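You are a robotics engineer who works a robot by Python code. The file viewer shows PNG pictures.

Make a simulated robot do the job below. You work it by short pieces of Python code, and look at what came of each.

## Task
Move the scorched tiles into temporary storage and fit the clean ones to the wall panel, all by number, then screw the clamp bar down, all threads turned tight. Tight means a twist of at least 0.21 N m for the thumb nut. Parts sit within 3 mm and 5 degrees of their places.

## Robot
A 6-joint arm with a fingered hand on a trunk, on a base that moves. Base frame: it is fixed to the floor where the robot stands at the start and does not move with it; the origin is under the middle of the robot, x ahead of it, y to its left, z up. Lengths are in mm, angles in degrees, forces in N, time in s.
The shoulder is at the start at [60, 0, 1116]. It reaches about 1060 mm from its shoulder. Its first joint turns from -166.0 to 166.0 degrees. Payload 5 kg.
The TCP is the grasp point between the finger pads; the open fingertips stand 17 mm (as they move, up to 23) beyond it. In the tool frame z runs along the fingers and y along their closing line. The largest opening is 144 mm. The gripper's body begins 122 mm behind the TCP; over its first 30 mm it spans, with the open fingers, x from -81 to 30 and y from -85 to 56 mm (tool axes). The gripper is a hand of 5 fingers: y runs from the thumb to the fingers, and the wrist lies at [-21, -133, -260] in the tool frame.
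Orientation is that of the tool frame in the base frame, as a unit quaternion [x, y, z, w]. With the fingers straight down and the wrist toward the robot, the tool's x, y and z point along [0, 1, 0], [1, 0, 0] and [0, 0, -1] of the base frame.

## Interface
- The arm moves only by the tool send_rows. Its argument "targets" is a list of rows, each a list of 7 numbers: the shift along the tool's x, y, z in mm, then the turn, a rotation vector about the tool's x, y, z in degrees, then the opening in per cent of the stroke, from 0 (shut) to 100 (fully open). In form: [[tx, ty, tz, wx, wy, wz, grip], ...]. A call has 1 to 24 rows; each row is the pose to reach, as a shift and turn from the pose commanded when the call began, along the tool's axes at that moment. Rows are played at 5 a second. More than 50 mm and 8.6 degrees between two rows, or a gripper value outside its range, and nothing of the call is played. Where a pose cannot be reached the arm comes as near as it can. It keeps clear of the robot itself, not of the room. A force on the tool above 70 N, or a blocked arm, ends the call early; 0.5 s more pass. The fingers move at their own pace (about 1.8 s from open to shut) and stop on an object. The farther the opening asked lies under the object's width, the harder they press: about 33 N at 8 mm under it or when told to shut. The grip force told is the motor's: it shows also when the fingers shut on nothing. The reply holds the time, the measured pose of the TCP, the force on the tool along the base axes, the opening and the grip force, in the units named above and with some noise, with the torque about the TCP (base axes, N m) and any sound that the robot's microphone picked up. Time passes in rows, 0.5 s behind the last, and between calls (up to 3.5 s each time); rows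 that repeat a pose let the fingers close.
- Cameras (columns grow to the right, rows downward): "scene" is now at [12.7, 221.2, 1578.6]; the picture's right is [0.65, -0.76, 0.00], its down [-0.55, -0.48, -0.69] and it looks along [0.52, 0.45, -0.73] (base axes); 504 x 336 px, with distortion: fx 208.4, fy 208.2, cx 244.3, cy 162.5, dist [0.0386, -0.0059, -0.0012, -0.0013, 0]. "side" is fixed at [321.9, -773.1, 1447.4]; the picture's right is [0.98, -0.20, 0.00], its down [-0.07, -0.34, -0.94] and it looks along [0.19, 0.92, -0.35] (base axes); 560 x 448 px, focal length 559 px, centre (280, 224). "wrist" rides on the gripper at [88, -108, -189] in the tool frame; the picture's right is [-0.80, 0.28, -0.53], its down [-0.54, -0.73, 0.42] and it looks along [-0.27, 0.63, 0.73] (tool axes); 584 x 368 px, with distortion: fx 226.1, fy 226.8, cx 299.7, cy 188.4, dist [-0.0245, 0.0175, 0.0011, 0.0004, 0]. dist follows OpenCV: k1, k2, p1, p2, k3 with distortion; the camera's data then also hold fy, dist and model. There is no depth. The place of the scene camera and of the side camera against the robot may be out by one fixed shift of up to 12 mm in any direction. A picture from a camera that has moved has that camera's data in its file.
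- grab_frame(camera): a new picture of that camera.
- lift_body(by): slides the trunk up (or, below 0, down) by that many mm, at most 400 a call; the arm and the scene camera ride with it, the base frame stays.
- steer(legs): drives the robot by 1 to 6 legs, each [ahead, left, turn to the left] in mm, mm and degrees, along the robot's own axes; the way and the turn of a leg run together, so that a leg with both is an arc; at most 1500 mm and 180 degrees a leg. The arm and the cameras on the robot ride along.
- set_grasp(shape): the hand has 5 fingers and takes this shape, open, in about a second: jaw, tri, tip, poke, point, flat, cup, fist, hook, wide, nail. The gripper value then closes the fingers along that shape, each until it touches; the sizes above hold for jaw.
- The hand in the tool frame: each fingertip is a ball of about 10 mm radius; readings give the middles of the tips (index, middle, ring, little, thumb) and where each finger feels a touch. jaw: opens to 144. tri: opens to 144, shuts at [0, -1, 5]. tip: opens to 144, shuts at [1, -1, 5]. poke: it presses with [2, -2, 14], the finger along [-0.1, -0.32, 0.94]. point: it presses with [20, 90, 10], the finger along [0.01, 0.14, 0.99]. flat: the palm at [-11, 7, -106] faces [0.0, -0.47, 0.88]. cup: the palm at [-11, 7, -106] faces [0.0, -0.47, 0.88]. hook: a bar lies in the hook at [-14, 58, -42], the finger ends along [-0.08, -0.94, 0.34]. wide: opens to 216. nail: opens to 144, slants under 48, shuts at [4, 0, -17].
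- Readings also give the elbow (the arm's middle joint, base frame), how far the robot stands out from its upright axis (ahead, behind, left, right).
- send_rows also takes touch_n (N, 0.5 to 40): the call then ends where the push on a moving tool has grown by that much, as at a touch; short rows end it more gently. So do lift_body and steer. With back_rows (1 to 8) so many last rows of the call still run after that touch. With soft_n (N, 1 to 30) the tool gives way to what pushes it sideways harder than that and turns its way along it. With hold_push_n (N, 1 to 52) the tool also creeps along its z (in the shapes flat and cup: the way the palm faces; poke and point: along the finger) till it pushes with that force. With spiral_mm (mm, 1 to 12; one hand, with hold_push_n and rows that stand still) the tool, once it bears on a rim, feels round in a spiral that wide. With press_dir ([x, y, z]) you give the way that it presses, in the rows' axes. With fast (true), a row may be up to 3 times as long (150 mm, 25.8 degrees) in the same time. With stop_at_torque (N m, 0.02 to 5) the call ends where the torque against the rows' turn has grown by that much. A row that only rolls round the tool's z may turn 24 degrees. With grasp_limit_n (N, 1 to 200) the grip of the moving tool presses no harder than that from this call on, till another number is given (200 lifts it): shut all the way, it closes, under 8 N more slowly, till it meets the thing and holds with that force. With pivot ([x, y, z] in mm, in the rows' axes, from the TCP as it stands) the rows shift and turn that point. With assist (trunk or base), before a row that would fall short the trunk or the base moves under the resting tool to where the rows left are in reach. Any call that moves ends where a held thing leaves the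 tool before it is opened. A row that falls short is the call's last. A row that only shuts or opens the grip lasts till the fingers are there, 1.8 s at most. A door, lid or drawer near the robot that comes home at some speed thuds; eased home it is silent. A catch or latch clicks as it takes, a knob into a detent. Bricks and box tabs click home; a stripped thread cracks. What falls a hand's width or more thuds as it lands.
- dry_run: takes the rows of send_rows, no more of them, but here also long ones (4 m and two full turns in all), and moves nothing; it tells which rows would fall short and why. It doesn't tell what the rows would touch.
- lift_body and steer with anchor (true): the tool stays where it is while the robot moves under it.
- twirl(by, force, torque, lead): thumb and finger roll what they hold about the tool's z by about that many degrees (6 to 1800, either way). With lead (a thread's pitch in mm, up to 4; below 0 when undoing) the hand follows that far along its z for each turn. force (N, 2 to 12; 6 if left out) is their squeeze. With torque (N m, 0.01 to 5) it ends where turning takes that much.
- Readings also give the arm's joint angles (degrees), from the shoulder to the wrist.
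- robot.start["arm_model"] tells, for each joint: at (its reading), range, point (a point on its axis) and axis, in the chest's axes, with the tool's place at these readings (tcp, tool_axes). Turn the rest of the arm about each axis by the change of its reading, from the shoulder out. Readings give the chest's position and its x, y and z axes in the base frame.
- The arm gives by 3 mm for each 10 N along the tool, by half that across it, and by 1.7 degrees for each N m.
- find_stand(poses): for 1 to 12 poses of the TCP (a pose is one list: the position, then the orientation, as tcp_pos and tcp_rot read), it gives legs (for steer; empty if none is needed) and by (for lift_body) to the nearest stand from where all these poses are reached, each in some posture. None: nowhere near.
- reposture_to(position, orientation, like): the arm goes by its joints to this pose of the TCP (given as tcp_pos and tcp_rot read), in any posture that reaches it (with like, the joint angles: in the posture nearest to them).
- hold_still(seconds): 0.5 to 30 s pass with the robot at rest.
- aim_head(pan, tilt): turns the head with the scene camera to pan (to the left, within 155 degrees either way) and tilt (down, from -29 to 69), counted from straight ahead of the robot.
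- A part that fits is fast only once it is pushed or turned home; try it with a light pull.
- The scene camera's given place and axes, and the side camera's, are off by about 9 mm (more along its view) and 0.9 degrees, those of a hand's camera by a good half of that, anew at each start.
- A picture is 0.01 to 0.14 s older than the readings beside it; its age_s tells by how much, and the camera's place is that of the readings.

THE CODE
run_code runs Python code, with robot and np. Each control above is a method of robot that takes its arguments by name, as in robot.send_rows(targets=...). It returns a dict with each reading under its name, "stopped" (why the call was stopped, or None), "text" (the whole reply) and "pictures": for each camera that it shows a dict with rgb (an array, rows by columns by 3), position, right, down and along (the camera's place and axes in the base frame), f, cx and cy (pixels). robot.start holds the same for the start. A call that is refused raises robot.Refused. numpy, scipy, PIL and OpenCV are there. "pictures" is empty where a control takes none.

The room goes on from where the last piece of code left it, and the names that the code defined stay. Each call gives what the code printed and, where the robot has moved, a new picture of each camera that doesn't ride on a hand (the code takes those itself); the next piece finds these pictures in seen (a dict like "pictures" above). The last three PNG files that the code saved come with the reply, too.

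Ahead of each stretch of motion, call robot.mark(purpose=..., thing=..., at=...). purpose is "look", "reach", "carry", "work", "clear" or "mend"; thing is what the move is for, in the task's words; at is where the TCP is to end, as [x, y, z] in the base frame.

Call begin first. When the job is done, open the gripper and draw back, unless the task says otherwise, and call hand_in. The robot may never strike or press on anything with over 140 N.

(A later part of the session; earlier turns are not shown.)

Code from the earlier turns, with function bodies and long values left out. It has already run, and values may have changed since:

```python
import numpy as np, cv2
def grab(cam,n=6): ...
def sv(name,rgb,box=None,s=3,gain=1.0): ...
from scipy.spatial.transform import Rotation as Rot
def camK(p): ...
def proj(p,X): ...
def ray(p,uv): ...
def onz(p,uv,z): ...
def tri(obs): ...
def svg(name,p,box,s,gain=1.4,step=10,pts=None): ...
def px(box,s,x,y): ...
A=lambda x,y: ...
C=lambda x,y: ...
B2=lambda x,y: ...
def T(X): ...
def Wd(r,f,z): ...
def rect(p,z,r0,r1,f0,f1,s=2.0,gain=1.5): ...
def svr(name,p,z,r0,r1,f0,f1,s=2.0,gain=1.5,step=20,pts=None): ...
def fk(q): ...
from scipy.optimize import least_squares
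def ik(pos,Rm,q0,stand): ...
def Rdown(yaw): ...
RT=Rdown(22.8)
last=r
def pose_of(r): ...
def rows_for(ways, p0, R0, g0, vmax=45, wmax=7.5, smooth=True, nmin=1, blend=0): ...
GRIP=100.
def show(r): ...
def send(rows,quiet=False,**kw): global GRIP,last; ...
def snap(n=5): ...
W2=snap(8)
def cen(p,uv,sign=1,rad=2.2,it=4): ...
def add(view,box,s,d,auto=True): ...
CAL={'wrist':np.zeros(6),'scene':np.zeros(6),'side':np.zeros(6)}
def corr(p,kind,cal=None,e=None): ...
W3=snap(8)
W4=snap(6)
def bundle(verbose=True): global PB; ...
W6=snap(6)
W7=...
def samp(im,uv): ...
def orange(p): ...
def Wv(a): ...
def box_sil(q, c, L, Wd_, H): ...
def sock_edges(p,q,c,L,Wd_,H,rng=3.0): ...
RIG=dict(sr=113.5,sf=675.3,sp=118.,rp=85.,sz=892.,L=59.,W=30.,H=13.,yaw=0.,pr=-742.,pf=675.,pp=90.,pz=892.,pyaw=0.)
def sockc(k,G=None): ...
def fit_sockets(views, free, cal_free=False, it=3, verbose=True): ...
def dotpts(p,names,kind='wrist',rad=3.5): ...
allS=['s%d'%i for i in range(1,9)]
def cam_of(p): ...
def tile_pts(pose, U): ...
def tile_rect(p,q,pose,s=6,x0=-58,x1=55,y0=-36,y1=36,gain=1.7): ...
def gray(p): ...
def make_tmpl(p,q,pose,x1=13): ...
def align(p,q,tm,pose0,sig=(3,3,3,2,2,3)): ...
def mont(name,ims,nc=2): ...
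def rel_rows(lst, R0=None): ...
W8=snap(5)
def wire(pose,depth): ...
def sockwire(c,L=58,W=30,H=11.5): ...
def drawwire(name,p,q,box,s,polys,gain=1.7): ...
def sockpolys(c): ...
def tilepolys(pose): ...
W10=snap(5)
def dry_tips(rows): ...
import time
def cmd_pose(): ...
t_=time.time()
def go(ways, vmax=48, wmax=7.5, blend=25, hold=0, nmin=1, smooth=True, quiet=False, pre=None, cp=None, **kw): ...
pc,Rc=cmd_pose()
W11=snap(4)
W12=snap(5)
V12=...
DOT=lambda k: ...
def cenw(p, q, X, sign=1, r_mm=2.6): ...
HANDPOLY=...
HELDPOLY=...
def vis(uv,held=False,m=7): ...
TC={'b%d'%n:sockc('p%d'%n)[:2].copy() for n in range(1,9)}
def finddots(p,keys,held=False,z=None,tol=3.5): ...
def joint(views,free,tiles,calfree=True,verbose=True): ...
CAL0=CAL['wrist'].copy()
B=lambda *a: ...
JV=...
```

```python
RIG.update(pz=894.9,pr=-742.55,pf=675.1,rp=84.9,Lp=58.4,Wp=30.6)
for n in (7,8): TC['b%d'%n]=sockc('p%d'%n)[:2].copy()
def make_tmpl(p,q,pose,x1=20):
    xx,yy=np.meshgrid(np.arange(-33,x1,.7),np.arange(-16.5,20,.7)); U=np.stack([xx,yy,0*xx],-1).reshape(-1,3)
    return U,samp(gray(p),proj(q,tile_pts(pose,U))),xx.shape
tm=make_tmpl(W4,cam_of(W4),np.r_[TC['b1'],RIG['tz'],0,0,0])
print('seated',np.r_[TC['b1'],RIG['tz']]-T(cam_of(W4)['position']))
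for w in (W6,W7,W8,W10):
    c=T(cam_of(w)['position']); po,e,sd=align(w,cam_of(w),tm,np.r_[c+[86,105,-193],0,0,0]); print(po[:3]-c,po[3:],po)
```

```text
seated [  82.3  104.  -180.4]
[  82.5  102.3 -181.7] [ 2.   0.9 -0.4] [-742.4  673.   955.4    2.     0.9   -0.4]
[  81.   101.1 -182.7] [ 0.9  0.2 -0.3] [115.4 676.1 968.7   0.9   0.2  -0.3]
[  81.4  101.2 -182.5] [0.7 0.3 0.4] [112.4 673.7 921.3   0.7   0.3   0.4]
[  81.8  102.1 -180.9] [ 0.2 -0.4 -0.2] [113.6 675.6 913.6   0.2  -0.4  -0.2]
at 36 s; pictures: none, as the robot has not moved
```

```python
offs=[]
for w in (W6,W7,W8,W10):
    q=cam_of(w); c=T(q['position']); po,e,sd=align(w,q,tm,np.r_[c+[82,102,-181],0,0,0]); offs.append(camK(q)[2]@Wv(po[:3]-c))
OFFC=np.mean(offs,0); print(np.array(offs))
STATE=dict(socks=set(allS+['p1'])-{'s1'},tiles=set(B(2,3,4,5,6,7,8)+['t1']))
def locate(held,n=4,verbose=True):
    w=snap(n); joint([dict(p=w,socks=sorted(STATE['socks']),tiles=sorted(STATE['tiles']),held=held)],[],[],False,verbose); return w
def pick(key,w,name,dz=0.):
    global TM
    z=RIG['cz'] if key[0]=='c' else RIG['tz']; q=cam_of(w)
    # the tile's own place from its dots
    dd=finddots(w,[key]); c=np.mean([T(onz(q,[u],z)[0])-DOT(k) for _,k,u in dd],0); print('tile',key,c,'model',TC[key],len(dd))
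    assert np.linalg.norm(c[:2]-TC[key])<2.5
    TM=make_tmpl(w,q,np.r_[c,0,0,0])
    d=c-T(q['position']+camK(q)[2].T@OFFC)+[0,0,dz]; print('move',d); assert np.abs(d[:2]).max()<6 and -45<d[2]<-15
    rows=[(d[0],d[1],d[2]*t,43) for t in (.15,.4,.65,.85,1)]
    r=send(rel_rows(rows),touch_n=4); assert r['stopped'] is None
    r=send([[0,0,0,0,0,0,25]]*2,grasp_limit_n=16); assert 47<r['grip_width']<55
    STATE['tiles'].discard(key)
    if key[0]=='b': STATE['socks'].add('p'+key[1])
    return c
CRUISE=976
def carry(c,dst,name,hov=23):
    t=sockc(dst); robot.mark(purpose='carry',thing=name,at=list(Wd(t[0],t[1],912)))
    pc,Rc=cmd_pose(); a=T(pc); b=np.array([t[0],t[1]+FB(t),911.3+hov]); u=(b-a)[:2]; L=np.linalg.norm(u); u/=L; k=min(45,L/3)
    pre=[((0,0,3),25),((0,0,10),25),((0,0,24),25)]
    ways=[(Wd(a[0],a[1],CRUISE-10),RT,25),(Wd(*(a[:2]+u*k),CRUISE),RT,25),(Wd(*(b[:2]-u*k),CRUISE),RT,25),(Wd(b[0],b[1],CRUISE-10),RT,25),(Wd(*b),RT,25)]
    return run_path(ways,pre,(pc,Rc))
def FB(t): return 0.5
def run_path(ways,pre,cp,vmax=49,blend=22,**kw):
    pc,Rc=cp; head=[]; g=GRIP; ps=pc
    for (d,g) in pre: head.append(list(Rc.T@Wd(*d))+[0,0,0,g]); ps=pc+Wd(*d)
    rows=rows_for(ways,ps,Rc,g,vmax,7.5,True,1,blend); off=Rc.T@(ps-pc)
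    rows=head+[list(np.array(r_[:3])+off)+r_[3:] for r_ in rows]
    if len(rows)>24:   # two calls, split at the top of the lift
        n=len(rows)-24; n=max(n,len(head)+1); r=send(rows[:n],quiet=True,**kw); assert r['stopped'] is None,r['stopped']
        b=np.array(rows[n-1]); Rb=Rot.from_rotvec(np.radians(b[3:6])).as_matrix()
        rows=[list(Rb.T@(np.array(x[:3])-b[:3]))+list(np.degrees(Rot.from_matrix(Rb.T@Rot.from_rotvec(np.radians(x[3:6])).as_matrix()).as_rotvec()))+[x[6]] for x in rows[n:]]
    d=robot.dry_run(targets=[[float(x) for x in r_] for r_ in rows]); assert d['text'].startswith('every row'),d['text']
    r=send(rows,**kw); assert r['stopped'] is None; return r
def measure(dst,n=4):
    w=locate(True,n); q=cam_of(w); g=T(q['position']+camK(q)[2].T@OFFC)
    po,e,sd=align(w,q,TM,np.r_[g,0,0,0]); foot=T(tile_pts(po,[[0,0,-28]]))[0]; t=sockc(dst)
    print('tile pose',np.round(po,2).tolist(),'fit',round(e,2),'foot-socket',(foot-t).round(2).tolist(),'in hand',po[:3]-g)
    return w,po,foot-t,e
c=pick('b2',W12,'scorched tile 2')
carry(c,'s2','scorched tile 2')
w,po,err,e=measure('s2')
svg('a.png',w,(0,0,584,368),2,1.6,50)
```

```text
[[ -3.5  47.5 218.1]
 [ -3.6  47.4 218. ]
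 [ -3.2  47.5 218. ]
 [ -2.9  46.9 217.2]]
tile b2 [-652.5  675.3  914.1] model [-652.5  675.3] 2
move [ -1.2   1.1 -31.4]
t 37.5 T [-652.2  674.4  909.6] rot [-0.32, 0.06, -0.21] F [-0.1 -0.4 -1.8] M [-0.02, -0.01, 0.01] w 62.2 gf 0.0 stop None
    ["joints allow a turn about the tool's z of: [120.0, -20.0]"]
t 38.8 T [-652.3  674.8  909.8] rot [-0.13, 0.19, -0.21] F [0.3 0.8 0.7] M [0.01, -0.03, -0.02] w 51.4 gf 15.5 stop None
    ['mean force: [0.93, 0.28, -0.09]', 'touch: [[12.6, 27.6, 6.6], [-12.1, 28.3, 5.2], -, -, [-0.3, -27.5, 3.5]]', "joints allow a turn about the tool's z of: [120.0, -20.0]"]
t 44.0 T [ -4.4 589.8 935. ] rot [-0.25, -0.03, -0.05] F [ 0.  -0.2 -1.1] M [0.0, -0.02, 0.0] w 51.3 gf 15.8 stop None
    ['touch: [[12.8, 28.1, 6.3], [-12.3, 28.4, 5.6], -, -, [0.1, -26.7, 4.0]]', "joints allow a turn about the tool's z of: [20.0, -80.0]"]
  ev [-0.1 -0.9  0.2] [-0.03, -0.03, 0.07] {'s2': 10, 's3': 46, 's4': 81, 's6': 65, 's7': 64, 's8': 12} 0
  rms 0.41 max 3.1
tile pose [-3.05, 589.02, 937.78, 0.89, -0.91, -0.02] fit 0.09 foot-socket [1.62, -0.93, 15.05] in hand [-0.6  0.4 -0.4]
at 44 s; pictures: scene, side, a.png
```

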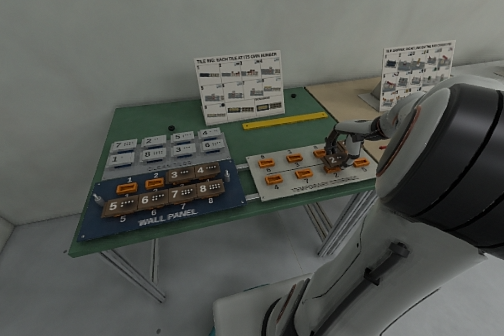

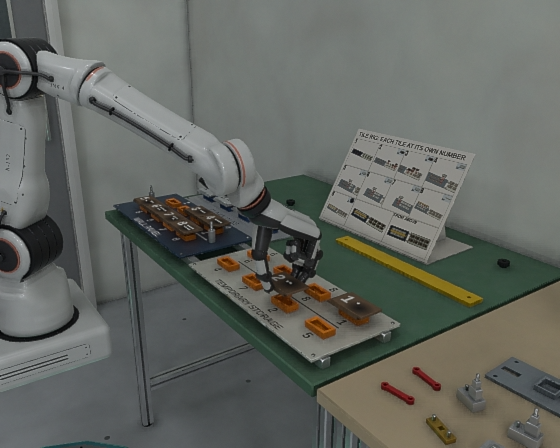

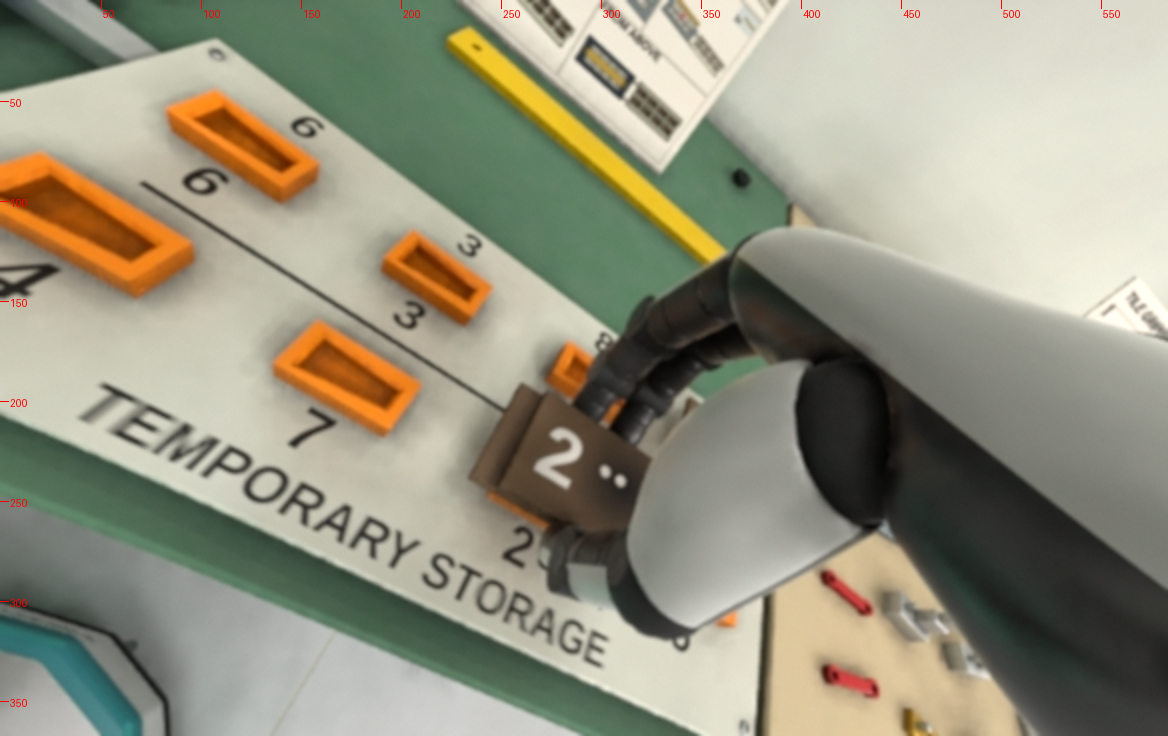

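```python
def insert(dst,err,name,n=10,gain=.75,F=12):
    t=sockc(dst); robot.mark(purpose='work',thing=name,at=list(Wd(t[0],t[1],911)))
    d=-gain*err[:2]; z=max(0,err[2]-10)
    rows=[(d[0],d[1],-z*min(1,(i+1)/2),25) for i in range(n)]
    r=send(rel_rows(rows),hold_push_n=F,soft_n=2)
    return measure(dst)
w,po,err,e=insert('s2',err,'scorched tile 2 into storage socket 2')
```

```text
t 46.1 T [ -4.5 591.3 910. ] rot [0.06, -0.1, -0.12] F [-0.8 -0.1 10.7] M [-0.03, 0.03, 0.03] w 51.5 gf 16.0 stop None
    ['mean force: [0.39, 0.26, 5.62]', 'touch: [[12.7, 28.0, 5.2], [-11.6, 27.4, 4.8], -, -, [-0.3, -27.2, 3.6]]', "joints allow a turn about the tool's z of: [20.0, -80.0]"]
  ev [-0.4 -0.7  0.4] [0.07, -0.0, -0.11] {'s3': 54, 's4': 80, 's5': 9, 's6': 74, 's7': 72, 's8': 12} 0
  rms 0.39 max 3.1
tile pose [-3.49, 589.95, 913.39, 0.84, -0.22, -0.33] fit 0.09 foot-socket [0.85, -0.03, -9.34] in hand [-0.6  0.5  0.5]
at 46 s; pictures: scene, side
```

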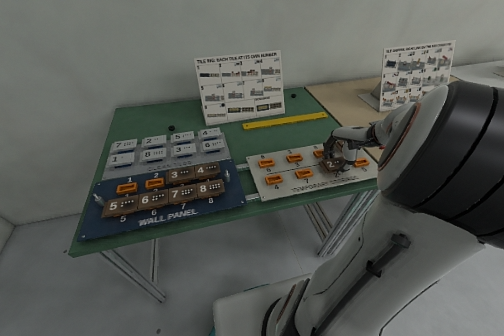

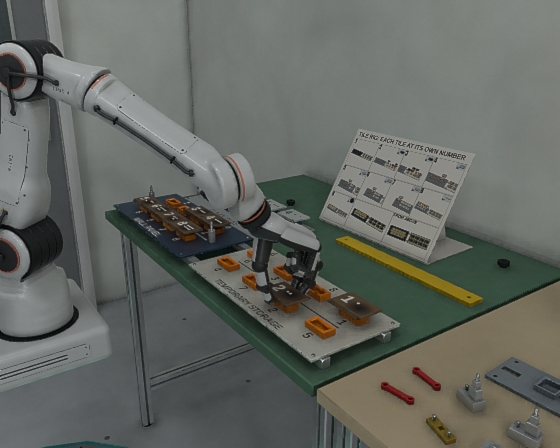

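```python
def seated(po,err,r=None):
    r=r or last
    return po[2]<915.3 and np.abs(err[:2]).max()<2.2 and T(r['contact_force'])[2]>6
def release(dst,key,name):
    t=sockc(dst); robot.mark(purpose='clear',thing=name,at=list(Wd(t[0],t[1],914)))
    r=send(rel_rows([(0,0,4,43),(0,0,7,43)]),quiet=True); assert r['grip_width']>59,r['grip_width']
    STATE['socks'].discard(dst); TC[key]=t[:2].copy(); STATE['tiles'].add(key)
def reach(key,name,hov=31,cruise=968):
    z=(RIG['cz'] if key[0]=='c' else RIG['tz'])-2.8; t=TC[key]; robot.mark(purpose='reach',thing=name,at=list(Wd(t[0],t[1],z)))
    pc,Rc=cmd_pose(); a=T(pc); b=np.array([t[0],t[1],z+hov]); u=(b-a)[:2]; L=np.linalg.norm(u); u/=L; k=min(45,L/3)
    pre=[((0,0,8),43),((0,0,24),43)]
    ways=[(Wd(a[0],a[1],cruise-18),RT,43),(Wd(*(a[:2]+u*k),cruise),RT,43),(Wd(*(b[:2]-u*k),cruise),RT,43),(Wd(*b),RT,43)]
    return run_path(ways,pre,(pc,Rc))
def move_scorched(n):
    global w,po,err,e
    name='scorched tile %d'%n
    reach('b%d'%n,name); w=locate(False); c=pick('b%d'%n,w,name)
    carry(c,'s%d'%n,name); w,po,err,e=measure('s%d'%n)
    assert e<.3 and np.abs(err[:2]).max()<5 and np.abs(po[3:]).max()<3.5
    w,po,err,e=insert('s%d'%n,err,name+' into storage socket %d'%n)
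    assert seated(po,err),'not seated'
    release('s%d'%n,'t%d'%n,name)
assert seated(po,err)
release('s2','t2','scorched tile 2')
move_scorched(3)
svg('a.png',w,(0,0,584,368),2,1.6,50)
```

```text
Traceback (most recent call last):
  File "code35", line 25, in <module>
    release('s2','t2','scorched tile 2')
    ~~~~~~~^^^^^^^^^^^^^^^^^^^^^^^^^^^^^
  File "code35", line 7, in release
    r=send(rel_rows([(0,0,4,43),(0,0,7,43)]),quiet=True); assert r['grip_width']>59,r['grip_width']
                                                                 ^^^^^^^^^^^^^^^^^^
AssertionError: 56.9
at 47 s; pictures: scene, side
```

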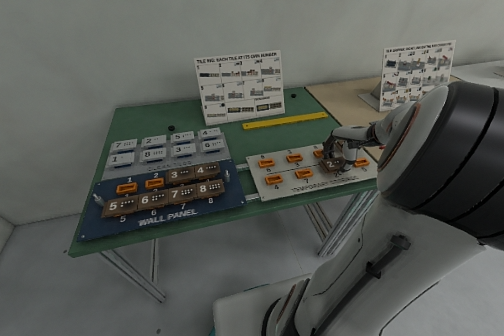

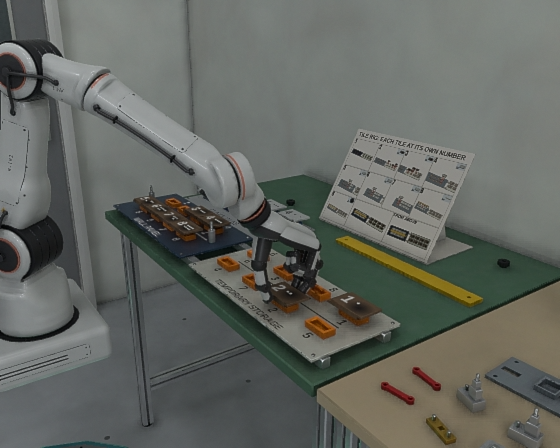

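```python
show(last)
STATE['socks'].discard('s2'); TC['t2']=sockc('s2')[:2].copy()
w=locate(False); po,e,sd=align(w,cam_of(w),TM,np.r_[TC['t2'],914,0,0,0]); print(po,e)
STATE['tiles'].add('t2')
svg('a.png',w,(150,130,400,368),4,1.6,50)
def release(dst,key,name):
    t=sockc(dst); robot.mark(purpose='clear',thing=name,at=list(Wd(t[0],t[1],914)))
    r=send(rel_rows([(0,0,4.5,25),(0,0,4.5,43)]),quiet=True); print('released, width',r['grip_width']); assert r['grip_width']>56,r['grip_width']
    STATE['socks'].discard(dst); TC[key]=t[:2].copy(); STATE['tiles'].add(key)
```

```text
t 47.0 T [ -5.2 589.9 911. ] rot [-0.1, -0.06, -0.05] F [-0.1 -0.2  1.4] M [0.04, -0.02, -0.02] w 56.9 gf 0.0 stop None
    ["joints allow a turn about the tool's z of: [20.0, -80.0]"]
  ev [-0.4 -0.9  0.9] [-0.02, 0.01, -0.04] {'s3': 53, 's4': 80, 's5': 8, 's6': 73, 's7': 69, 's8': 10} 0
  rms 0.34 max 2.1
[ -3.6 590.2 913.5   0.2  -0.1  -0.2] 0.08201887954393877
at 47 s; pictures: a.png
```

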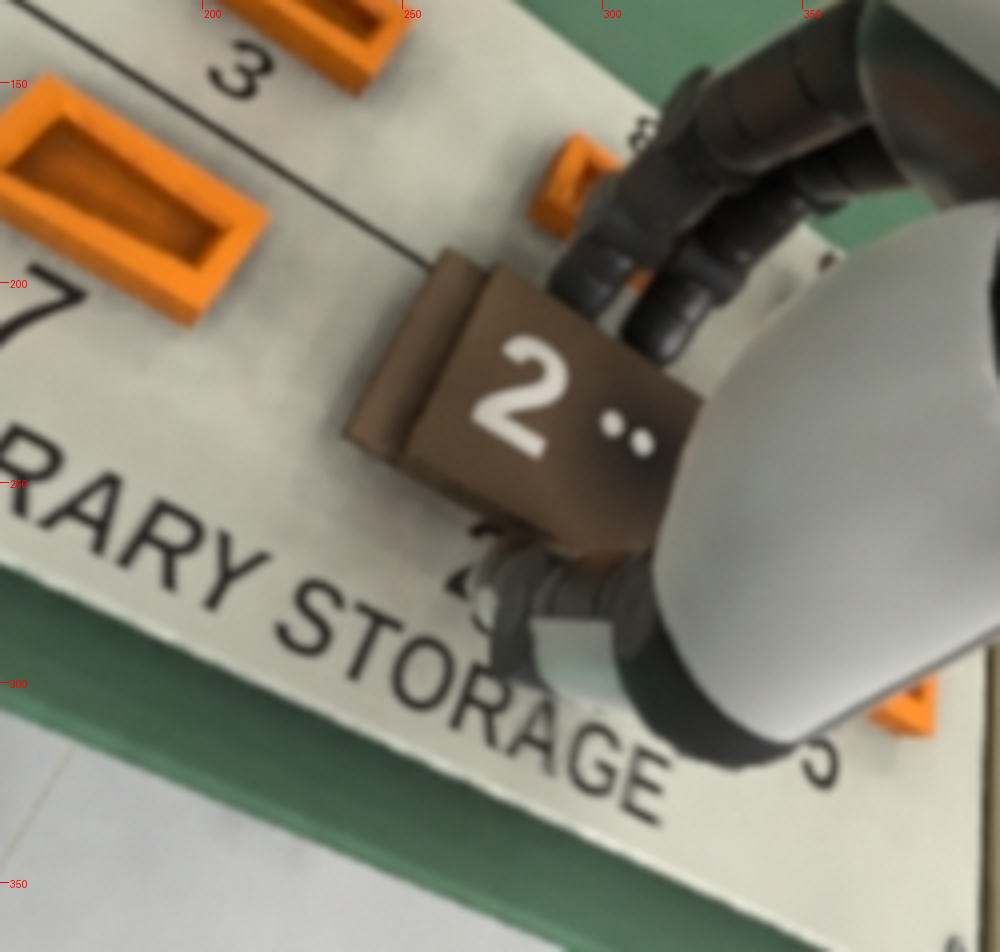

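```python
move_scorched(3)
svg('a.png',w,(0,0,584,368),2,1.6,50)
```

```text
t 51.2 T [-564.1  674.1  942.2] rot [-0.1, -0.06, -0.05] F [ 0.1 -0.5 -0.5] M [-0.01, -0.02, -0.01] w 61.9 gf 0.1 stop None
    ["joints allow a turn about the tool's z of: [200.0, -10.0]"]
  ev [0.1 0.  0.1] [0.1, -0.02, 0.02] {'p1': 77, 'p2': 58, 's3': 5, 's6': 27} 19
  rms 0.53 max 2.1
tile b3 [-562.6  675.3  914.1] model [-562.4  675. ] 2
move [  0.4   2.9 -31.4]
t 53.0 T [-562.3  677.7  909.4] rot [-0.19, -0.13, -0.05] F [ 0.4 -0.5  0.2] M [0.04, 0.01, 0.01] w 61.9 gf 0.0 stop None
    ["joints allow a turn about the tool's z of: [200.0, -10.0]"]
t 54.3 T [-562.5  677.2  909.1] rot [-0.19, -0.13, -0.05] F [ 0.2  0.  -0.3] M [0.02, 0.01, -0.01] w 50.3 gf 16.0 stop None
    ['mean force: [-0.05, 0.03, 0.34]', 'touch: [[12.8, 27.5, 6.6], [-12.0, 27.3, 4.6], -, -, [-0.4, -28.1, 4.3]]', "joints allow a turn about the tool's z of: [200.0, -10.0]"]
t 58.5 T [-122.5  675.7  933. ] rot [-0.1, -0.06, -0.05] F [-0.   0.2 -1.1] M [-0.0, 0.02, 0.0] w 50.0 gf 16.0 stop None
    ['touch: [[13.1, 27.1, 5.9], [-12.2, 26.6, 5.5], -, -, [-0.4, -27.6, 3.7]]', "joints allow a turn about the tool's z of: [10.0, -90.0]"]
  ev [ 2.  -0.8 -0.1] [-0.25, 0.07, -0.13] {'s3': 8, 's4': 95, 's6': 64, 's7': 43, 's8': 5} 1
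  rms 0.48 max 1.9
tile pose [-121.66, 674.2, 935.56, 0.33, -0.14, 0.02] fit 0.09 foot-socket [-0.01, -0.98, 12.82] in hand [-0.6 -0.3  0.2]
t 60.7 T [-122.8  676.6  909.6] rot [-0.03, -0.16, -0.21] F [ 0.3 -1.5 11.9] M [-0.02, -0.02, -0.04] w 50.0 gf 16.2 stop None
    ['mean force: [-0.16, -0.2, 6.05]', 'touch: [[12.7, 26.7, 6.1], [-12.4, 26.4, 4.7], -, -, [0.2, -27.3, 3.5]]', "joints allow a turn about the tool's z of: [10.0, -90.0]"]
  ev [ 2.6 -1.   0.9] [-0.19, 0.06, -0.18] {'s4': 115, 's6': 72, 's7': 39, 's8': 11} 1
  rms 0.35 max 2.1
tile pose [-120.89, 675.07, 913.3, 0.01, -0.35, -0.47] fit 0.09 foot-socket [0.86, -0.26, -9.43] in hand [-0.6 -0.6  1.3]
released, width 62.6
at 62 s; pictures: scene, side, a.png
```

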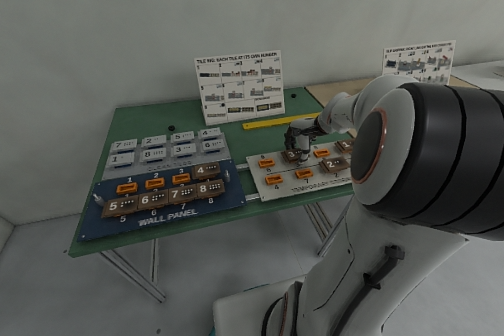

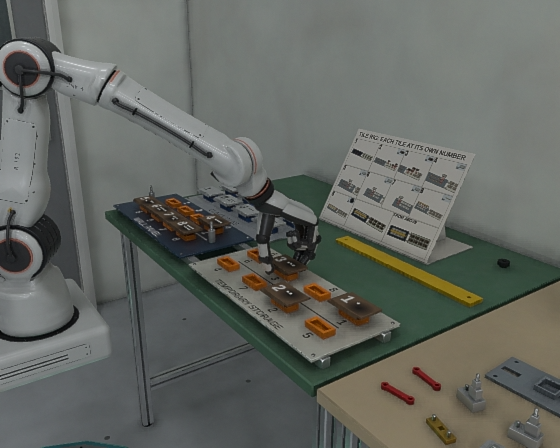

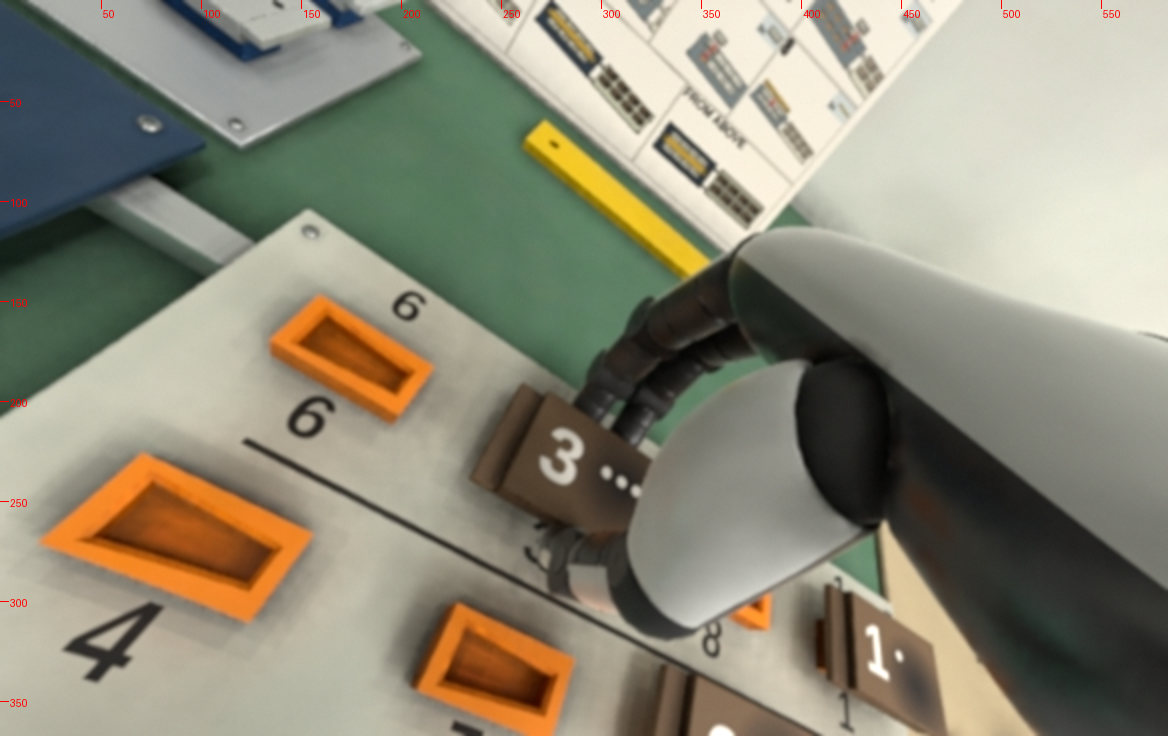

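```python
def insert(dst,err,name,n=10,gain=.75,F=12):
    t=sockc(dst); robot.mark(purpose='work',thing=name,at=list(Wd(t[0],t[1],911)))
    d=-gain*(err[:2]-[.4,0]); z=max(0,err[2]-10)
    rows=[(d[0],d[1],-z*min(1,(i+1)/2),25) for i in range(n)]
    r=send(rel_rows(rows),hold_push_n=F,soft_n=2)
    return measure(dst)
KEEP=[]
_locate=locate
def locate(held,n=4,verbose=True):
    w=_locate(held,n,verbose); KEEP.append(dict(p=w,socks=sorted(STATE['socks']),tiles=sorted(STATE['tiles']),held=held)); return w
move_scorched(4)
svg('a.png',w,(0,0,584,368),2,1.6,50)
move_scorched(5)
svg('b.png',w,(0,0,584,368),2,1.6,50)
```

```text
t 65.4 T [-473.2  675.   942.1] rot [-0.13, -0.22, -0.05] F [0.  0.9 0.2] M [-0.02, -0.05, 0.0] w 62.8 gf 0.1 stop None
    ["joints allow a turn about the tool's z of: [210.0, 0.0]"]
  ev [-0.7  0.2  0. ] [0.07, 0.01, -0.02] {'p1': 48, 'p2': 79, 'p3': 59, 's6': 37} 22
  rms 0.79 max 2.5
tile b4 [-472.6  675.3  914.1] model [-472.2  675.2] 2
move [ -0.5   0.4 -32.4]
t 67.8 T [-472.7  676.9  911.7] rot [-0.03, -0.16, -0.05] F [-0.4 -0.3 -0.1] M [-0.02, -0.01, 0.02] w 62.8 gf 0.0 stop None
    ["joints allow a turn about the tool's z of: [210.0, 0.0]"]
t 69.3 T [-472.8  676.9  911.4] rot [-0.03, -0.16, -0.05] F [0.9 0.3 0. ] M [-0.01, 0.02, -0.03] w 50.4 gf 16.4 stop None
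    ['mean force: [0.45, 0.22, 0.19]', 'touch: [[13.0, 27.7, 4.7], [-11.8, 28.2, 5.2], -, -, [0.3, -27.6, 3.8]]', "joints allow a turn about the tool's z of: [210.0, 0.0]"]
t 72.8 T [-241.   591.1  934.7] rot [-0.03, -0.16, -0.05] F [ 0.2  0.  -0.6] M [-0.0, -0.01, 0.03] w 51.1 gf 16.0 stop None
    ['touch: [[12.8, 28.3, 4.5], [-13.1, 27.1, 4.4], -, -, [1.1, -28.1, 4.0]]', "joints allow a turn about the tool's z of: [0.0, -100.0]"]
  ev [ 1.  -1.1  0.6] [-0.31, 0.09, 0.07] {'p3': 48, 'p4': 67, 's4': 10, 's5': 10, 's6': 8, 's8': 7} 10
  rms 0.8 max 2.5
tile pose [-239.23, 589.31, 937.53, 1.25, -0.54, -1.29] fit 0.08 foot-socket [-0.03, -0.58, 14.81] in hand [-1.   0.1 -0.6]
t 75.0 T [-240.6  592.8  909.2] rot [0.03, -0.25, -0.05] F [-0.8 -1.3 10.9] M [-0.07, 0.01, 0.03] w 51.5 gf 16.1 stop None
    ['mean force: [-0.54, 0.24, 6.03]', 'touch: [[11.8, 26.5, 4.7], [-11.6, 27.7, 5.0], -, -, [0.0, -28.2, 4.3]]', "joints allow a turn about the tool's z of: [0.0, -100.0]"]
  ev [ 0.9 -0.5 -0.4] [-0.17, 0.05, -0.06] {'p4': 75, 's5': 9, 's6': 11, 's7': 11, 's8': 11} 10
  rms 0.72 max 2.6
tile pose [-238.83, 590.8, 912.66, 0.83, -0.95, -0.15] fit 0.09 foot-socket [0.56, 0.71, -10.07] in hand [-0.4  0.3  0.3]
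released, width 62.0
t 80.2 T [-741.1  587.5  941.9] rot [-0.22, -0.29, -0.12] F [ 0.5 -0.5  0.1] M [0.03, 0.01, 0.0] w 62.2 gf 0.1 stop None
    ["joints allow a turn about the tool's z of: [100.0, -30.0]"]
  ev [ 0.1 -0.1 -0.5] [-0.01, -0.08, 0.12] {'p1': 17, 'p2': 6, 'p4': 13, 's6': 6} 13
  rms 0.64 max 2.1
tile b5 [-742.5  589.9  914.1] model [-742.5  589.8] 4
move [ -2.5   2.1 -30.4]
t 82.0 T [-745.2  592.7  911.5] rot [-0.19, -0.13, 0.04] F [1.  0.  0.4] M [0.01, -0.02, -0.03] w 62.2 gf 0.1 stop None
    ["joints allow a turn about the tool's z of: [110.0, -30.0]"]
t 84.1 T [-745.5  590.2  912. ] rot [-0.1, -0.06, 0.04] F [-0.6  0.5  0.8] M [-0.01, -0.02, 0.01] w 50.9 gf 16.1 stop None
    ['mean force: [0.51, 0.35, 0.31]', 'touch: [[12.4, 28.4, 5.0], [-12.0, 27.9, 5.3], -, -, [-0.3, -25.2, 3.5]]', "joints allow a turn about the tool's z of: [110.0, -30.0]"]
t 90.0 T [113.3 593.7 936.9] rot [-0.25, -0.03, 0.04] F [0.9 0.7 0. ] M [0.02, -0.02, -0.01] w 50.9 gf 15.7 stop None
    ['touch: [[12.4, 28.5, 4.9], [-12.6, 27.9, 5.1], -, -, [0.2, -27.1, 3.8]]', "joints allow a turn about the tool's z of: [40.0, -70.0]"]
  ev [ 0.4 -0.   0.6] [0.18, 0.03, 0.19] {'s5': 12, 's7': 81, 's8': 46} 5
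  rms 0.71 max 3.8
tile pose [116.18, 590.94, 939.34, 0.37, 0.21, 0.02] fit 0.09 foot-socket [2.96, 0.78, 16.61] in hand [ 2.7  0.  -0.5]
t 92.2 T [111.  593.3 910.1] rot [-0.06, -0.32, -0.21] F [-1.1 -1.3 10.9] M [-0.02, 0.02, -0.02] w 51.2 gf 15.9 stop None
    ['mean force: [-0.83, 0.29, 7.26]', 'touch: [[12.2, 28.4, 4.9], [-11.9, 28.5, 5.4], -, -, [-0.3, -26.5, 3.3]]', "joints allow a turn about the tool's z of: [30.0, -70.0]"]
  ev [-0.1  1.   1. ] [0.16, 0.03, 0.05] {'s7': 81, 's8': 53} 5
  rms 0.88 max 4.6
tile pose [114.27, 590.24, 913.85, 0.26, -0.31, -0.24] fit 0.1 foot-socket [1.31, 0.04, -8.88] in hand [2.7 0.  0.2]
released, width 60.2
at 94 s; pictures: scene, side, a.png, b.png
```

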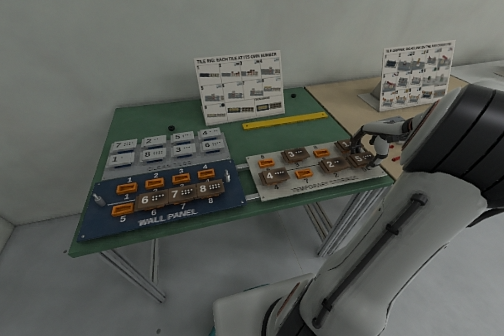

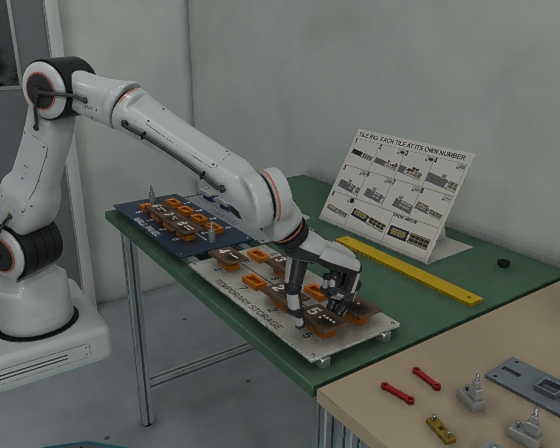

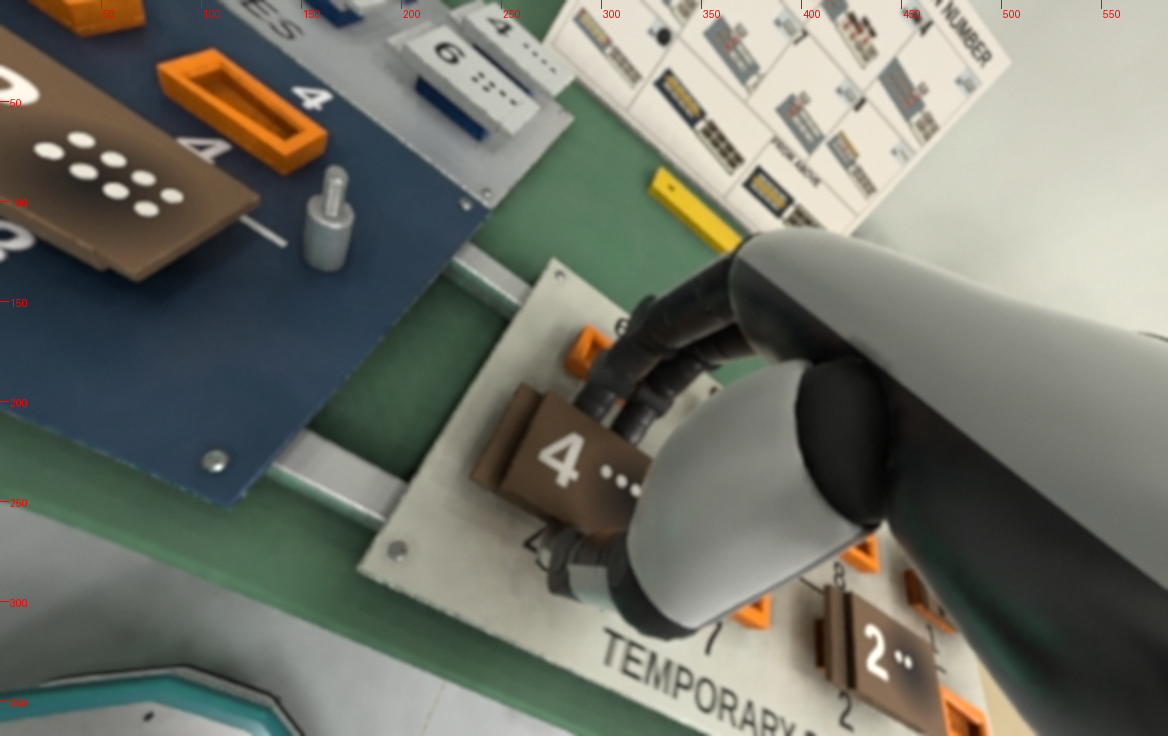

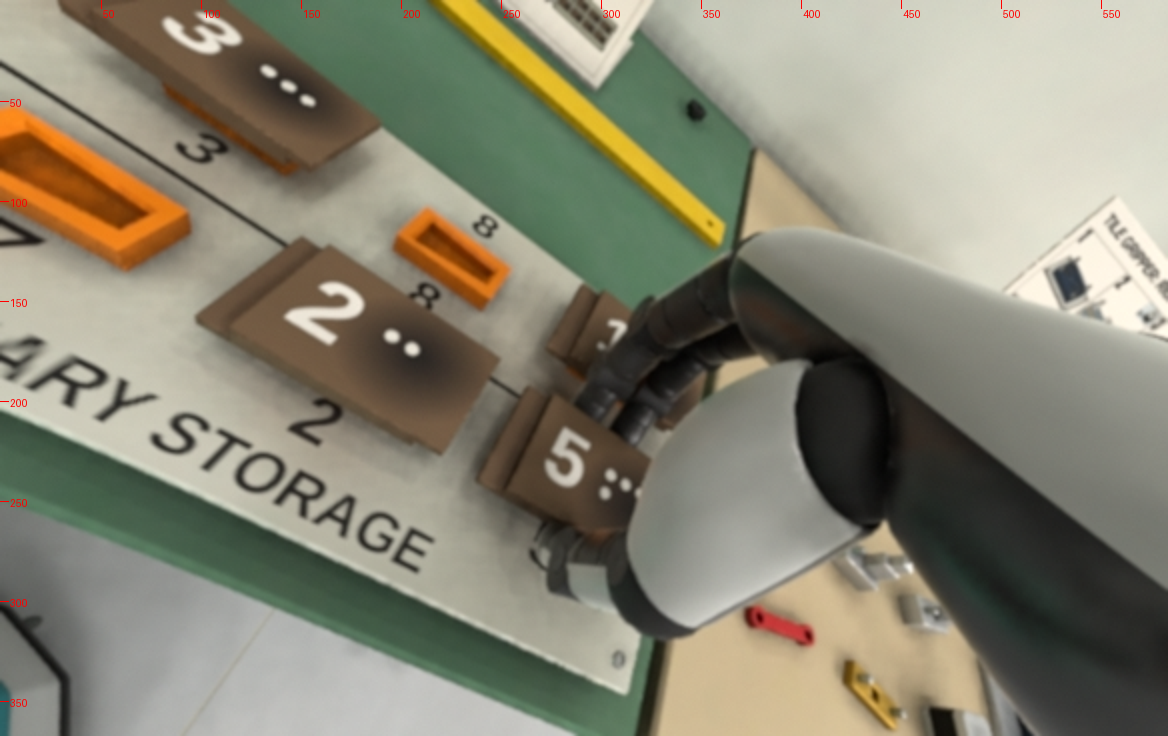

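```python
joint(JV[4:]+KEEP,['sr','sf','sp','rp','sz','L','W','H','yaw','pr','pf','pz','pp','pyaw','Lp','Wp','tz'],B(2,3,4,5,6,7,8)+['t1','t2','t3','t4'],False)
```

```text
ev [ 1.2 -0.4 -0. ] [-0.08, -0.03, -0.09] {'s1': 14, 's2': 87, 's3': 81, 's5': 50, 's8': 58} 0
  ev [ 0.5 -0.1 -0.5] [-0.12, -0.09, -0.01] {'s2': 108, 's3': 83, 's5': 51, 's8': 66} 0
  ev [-0.2 -0.6 -0.7] [-0.09, 0.02, -0.02] {'s2': 114, 's3': 79, 's5': 49, 's8': 72} 0
  ev [-0.7 -0.2 -0.5] [-0.02, -0.05, -0.07] {'s2': 93, 's3': 83, 's5': 51, 's8': 61} 1
  ev [0.5 0.2 1.1] [-0.02, -0.01, 0.0] {'p1': 60, 's6': 10} 17
  ev [-1.5  0.5 -0.3] [0.09, -0.07, -0.08] {'p1': 50, 'p2': 79, 'p3': 60, 's6': 38} 22
  ev [-0.5 -0.5  1. ] [-0.11, 0.05, 0.09] {'p3': 48, 'p4': 67, 's4': 10, 's5': 11, 's6': 8, 's8': 6} 10
  ev [-0.3  0.2 -0.1] [0.01, 0.05, -0.05] {'p4': 75, 's5': 9, 's6': 13, 's7': 10, 's8': 11} 10
  ev [0.  0.8 0.3] [0.06, 0.09, 0.1] {'p1': 17, 'p2': 6, 'p4': 13, 's6': 6} 13
  ev [ 0.6 -0.7 -0.4] [-0.01, -0.04, 0.09] {'s5': 12, 's7': 81, 's8': 46} 5
  ev [0.2 0.5 0.2] [0.01, -0.01, -0.06] {'s7': 81, 's8': 53} 5
  rms 0.31 max 2.1
{'sr': (113.74, 0.67), 'sf': (675.93, 0.54), 'sp': (117.8, 0.22), 'rp': (85.05, 0.16), 'sz': (894.06, 0.56), 'L': (57.67, 0.12), 'W': (29.91, 0.07), 'H': (12.94, 0.1), 'yaw': (-0.02, 0.03), 'pr': (-743.01, 0.78), 'pf': (676.17, 0.59), 'pz': (894.13, 0.59), 'pp': (89.85, 0.15), 'pyaw': (-0.02, 0.05), 'Lp': (58.68, 0.13), 'Wp': (30.88, 0.1), 'tz': (914.28, 0.53)}
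{'b2': [-653.1, 675.6], 'b4': [-473.4, 675.5], 'b5': [-742.9, 590.4], 'b6': [-653.1, 590.6], 'b7': [-563.2, 590.5], 'b8': [-473.3, 590.5], 't1': [113.4, 675.5], 't2': [-4.4, 589.9], 't3': [-122.3, 675.1]}
at 94 s; pictures: none, as the robot has not moved
```

```python
TC['t4']=sockc('s4')[:2]+[0,-.5]; TC['t5']=sockc('s5')[:2]+[0,-.5]
def pick(key,w,name,dz=0.):
    global TM
    z=RIG['cz'] if key[0]=='c' else RIG['tz']; q=cam_of(w)
    dd=finddots(w,[key]); c=np.mean([T(onz(q,[u],z)[0])-DOT(k) for _,k,u in dd],0); print('tile',key,c,'model',TC[key],len(dd))
    assert np.linalg.norm(c[:2]-TC[key])<2.5
    TM=make_tmpl(w,q,np.r_[c,0,0,0])
    d=c-T(q['position']+camK(q)[2].T@OFFC)+[0,0,dz]; print('move',d); assert np.abs(d[:2]).max()<6 and -45<d[2]<-15
    d[:2]*=.6
    rows=[(d[0],d[1],d[2]*t,43) for t in (.15,.4,.65,.85,1)]
    r=send(rel_rows(rows),touch_n=4); assert r['stopped'] is None
    r=send([[0,0,0,0,0,0,25]]*2,grasp_limit_n=16); assert 47<r['grip_width']<55
    STATE['tiles'].discard(key)
    if key[0]=='b': STATE['socks'].add('p'+key[1])
    return c
def insert(dst,err,name,n=10,gain=.75,F=12,aim=(.2,-.4)):
    t=sockc(dst); robot.mark(purpose='work',thing=name,at=list(Wd(t[0],t[1],911)))
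    d=-gain*(err[:2]-aim); z=max(0,err[2]-10)
    rows=[(d[0],d[1],-z*min(1,(i+1)/2),25) for i in range(n)]
    r=send(rel_rows(rows),hold_push_n=F,soft_n=2)
    return measure(dst)
def FB(t): return 0.
for n in (6,7,8):
    print('-----',n); move_scorched(n)
    svg('abc'[n-6]+'.png',w,(0,0,584,368),2,1.6,50)
```

```text
----- 6
t 98.5 T [-653.8  590.9  941.8] rot [-0.13, -0.22, 0.04] F [ 0.3 -0.1  0.8] M [0.01, 0.02, -0.01] w 62.5 gf 0.0 stop None
    ["joints allow a turn about the tool's z of: [190.0, -20.0]"]
  ev [0.8 0.8 0.5] [0.08, 0.03, 0.03] {'p1': 43, 'p2': 19, 'p5': 60, 's6': 25} 11
  rms 0.52 max 2.6
tile b6 [-653.   590.6  914.3] model [-653.1  590.6] 3
move [  0.3   0.5 -30.5]
t 100.9 T [-652.4  589.5  911.1] rot [-0.06, 0.1, -0.12] F [-0.3  0.4 -0.8] M [-0.02, 0.04, 0.03] w 62.5 gf 0.1 stop None
    ["joints allow a turn about the tool's z of: [180.0, -20.0]"]
t 102.2 T [-652.5  589.5  910.7] rot [0.06, -0.1, 0.04] F [-0.4  0.8  0.4] M [-0.01, -0.01, 0.02] w 51.6 gf 15.7 stop None
    ['mean force: [0.51, -0.01, 0.34]', 'touch: [[11.9, 27.7, 4.6], [-11.7, 27.9, 5.1], -, -, [0.0, -26.8, 4.2]]', "joints allow a turn about the tool's z of: [180.0, -20.0]"]
t 106.4 T [-239.4  675.   935.7] rot [-0.06, 0.1, 0.04] F [-0.1 -0.8 -0.2] M [0.06, -0.02, 0.01] w 51.4 gf 15.8 stop None
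    ['touch: [[12.0, 28.3, 4.4], [-11.6, 27.7, 4.4], -, -, [0.2, -27.1, 4.1]]', "joints allow a turn about the tool's z of: [0.0, -110.0]"]
  ev [-0.7  1.5  1. ] [0.1, 0.18, 0.04] {'p4': 84, 's6': 11, 's7': 18, 's8': 31} 4
  rms 0.63 max 2.5
tile pose [-239.14, 674.36, 937.76, 0.06, -0.15, -0.38] fit 0.09 foot-socket [0.61, -1.64, 15.7] in hand [-0.3  0.4  0. ]
t 108.6 T [-240.2  675.6  909.7] rot [0.06, -0.1, -0.12] F [-0.2 -2.1 11.3] M [-0.05, 0.01, 0.02] w 51.8 gf 16.2 stop None
    ['mean force: [-1.27, 0.36, 7.62]', 'touch: [[11.9, 27.7, 4.6], [-12.3, 28.3, 5.5], -, -, [0.1, -26.9, 3.6]]', "joints allow a turn about the tool's z of: [0.0, -110.0]"]
  ev [0.8 0.2 1.1] [0.14, 0.33, 0.06] {'p4': 81, 's7': 13, 's8': 31} 4
  rms 0.54 max 2.5
tile pose [-239.7, 675.37, 914.28, -0.09, -0.45, -0.56] fit 0.09 foot-socket [0.19, -0.7, -7.78] in hand [-0.4  0.1  0.9]
released, width 61.5
----- 7
t 113.5 T [-564.5  591.   943.8] rot [0.0, 0.0, -0.05] F [ 0.2 -0.8 -0.9] M [0.03, -0.0, 0.01] w 61.6 gf 0.0 stop None
    ["joints allow a turn about the tool's z of: [190.0, -20.0]"]
  ev [0.3 1.1 0.3] [-0.03, -0.05, 0.02] {'p1': 54, 'p2': 43, 'p3': 17, 'p5': 78, 'p6': 60} 3
  rms 0.46 max 3.0
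tile b7 [-563.1  590.6  914.3] model [-563.2  590.5] 3
move [  1.2   0.3 -31.1]
t 115.3 T [-562.7  589.7  911.6] rot [0.0, 0.0, -0.05] F [-0.6 -0.4  0.2] M [0.01, 0.03, 0.01] w 61.6 gf 0.1 stop None
    ["joints allow a turn about the tool's z of: [190.0, -10.0]"]
t 116.6 T [-562.9  590.1  911.6] rot [0.0, 0.0, -0.05] F [ 0.6  0.3 -0.1] M [0.02, 0.01, -0.01] w 50.7 gf 16.1 stop None
    ['mean force: [0.51, 0.21, 0.15]', 'touch: [[11.8, 28.3, 5.8], [-12.0, 28.1, 5.6], -, -, [-0.4, -27.1, 4.4]]', "joints allow a turn about the tool's z of: [190.0, -10.0]"]
t 120.8 T [-122.1  592.8  933.2] rot [0.0, 0.0, -0.05] F [-0.6 -0.3 -1.6] M [-0.03, -0.04, -0.02] w 51.0 gf 15.7 stop None
    ['touch: [[11.6, 28.1, 5.4], [-11.8, 28.2, 5.5], -, -, [0.2, -27.7, 3.5]]', "joints allow a turn about the tool's z of: [10.0, -90.0]"]
  ev [ 1.4 -0.8  0.4] [-0.15, 0.09, -0.1] {'s7': 12} 15
  rms 0.53 max 1.6
tile pose [-121.98, 590.87, 936.19, 0.82, -0.62, -0.42] fit 0.09 foot-socket [0.19, 0.33, 14.13] in hand [-0.5 -0.2  0.1]
t 122.9 T [-121.8  590.3  910. ] rot [0.22, -0.13, -0.12] F [ 1.1 -0.2  9.6] M [-0.09, -0.06, -0.03] w 51.8 gf 16.2 stop None
    ['mean force: [-0.61, 0.37, 7.73]', 'touch: [[12.3, 28.6, 4.9], [-12.4, 29.1, 5.1], -, -, [0.0, -27.7, 2.4]]', "joints allow a turn about the tool's z of: [10.0, -90.0]"]
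  ev [2.5 0.  0.4] [-0.3, 0.08, 0.05] {} 15
  rms 0.72 max 2.3
tile pose [-121.44, 590.3, 913.96, 1.01, -0.17, -0.43] fit 0.08 foot-socket [0.51, -0.14, -8.09] in hand [-0.3 -0.4  0.9]
released, width 59.8
----- 8
t 127.6 T [-470.2  590.9  942.1] rot [-0.1, -0.06, -0.05] F [ 0.1  1.4 -0.1] M [-0.01, 0.04, -0.03] w 62.3 gf 0.0 stop None
    ["joints allow a turn about the tool's z of: [200.0, 0.0]"]
  ev [-0.8  0.9 -1.1] [0.15, -0.0, -0.03] {'p1': 77, 'p2': 56, 'p3': 43, 'p4': 20, 'p5': 46, 'p6': 79, 'p7': 62, 's8': 6} 7
  rms 0.46 max 2.9
tile b8 [-473.1  590.6  914.3] model [-473.3  590.5] 3
move [ -2.4   0.4 -30.8]
t 129.4 T [-474.   591.4  913.9] rot [0.0, 0.0, -0.05] F [-0.5  0.4 -0.1] M [0.01, -0.0, -0.01] w 62.3 gf 0.0 stop None
    ["joints allow a turn about the tool's z of: [200.0, 0.0]"]
t 130.7 T [-473.7  591.4  913.4] rot [0.0, 0.0, -0.05] F [ 0.3  0.3 -1. ] M [0.04, -0.02, 0.04] w 49.8 gf 16.7 stop None
    ['mean force: [0.44, 0.12, 0.19]', 'touch: [[11.6, 28.0, 6.0], [-12.6, 27.7, 4.9], -, -, [-0.1, -26.9, 4.0]]', "joints allow a turn about the tool's z of: [200.0, 0.0]"]
t 135.0 T [ -6.8 676.8 934.3] rot [0.0, 0.0, -0.05] F [-0.2 -0.8 -0.3] M [0.0, 0.0, 0.05] w 50.1 gf 16.5 stop None
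    ['touch: [[11.6, 28.2, 5.2], [-13.5, 28.0, 4.1], -, -, [-0.1, -26.5, 4.3]]', "joints allow a turn about the tool's z of: [20.0, -80.0]"]
  ev [ 1.8  1.7 -0.7] [-0.02, 0.49, -0.32] {'s8': 11} 18
  rms 1.99 max 5.9
tile pose [-3.94, 676.53, 933.93, 0.75, 0.51, -0.33] fit 0.07 foot-socket [-0.12, 0.94, 11.87] in hand [ 1.3  0.1 -1.8]
t 137.2 T [ -5.9 675.9 910.8] rot [0.16, -0.03, -0.12] F [-1.5  0.8 10.6] M [-0.03, 0.04, -0.06] w 51.3 gf 16.2 stop None
    ['mean force: [1.43, 0.72, 5.1]', 'touch: [[11.5, 28.5, 4.9], [-12.6, 28.2, 5.7], -, -, [-1.6, -27.1, 3.9]]', "joints allow a turn about the tool's z of: [20.0, -80.0]"]
  ev [ 2.7  1.4 -1. ] [0.0, 0.55, -0.23] {} 18
  rms 2.37 max 7.0
tile pose [-3.63, 676.52, 911.74, 0.18, 0.46, 0.66] fit 0.08 foot-socket [0.21, 0.65, -10.32] in hand [ 1.5  0.4 -0.4]
released, width 61.4
at 139 s; pictures: scene, side, a.png, b.png, c.png
```

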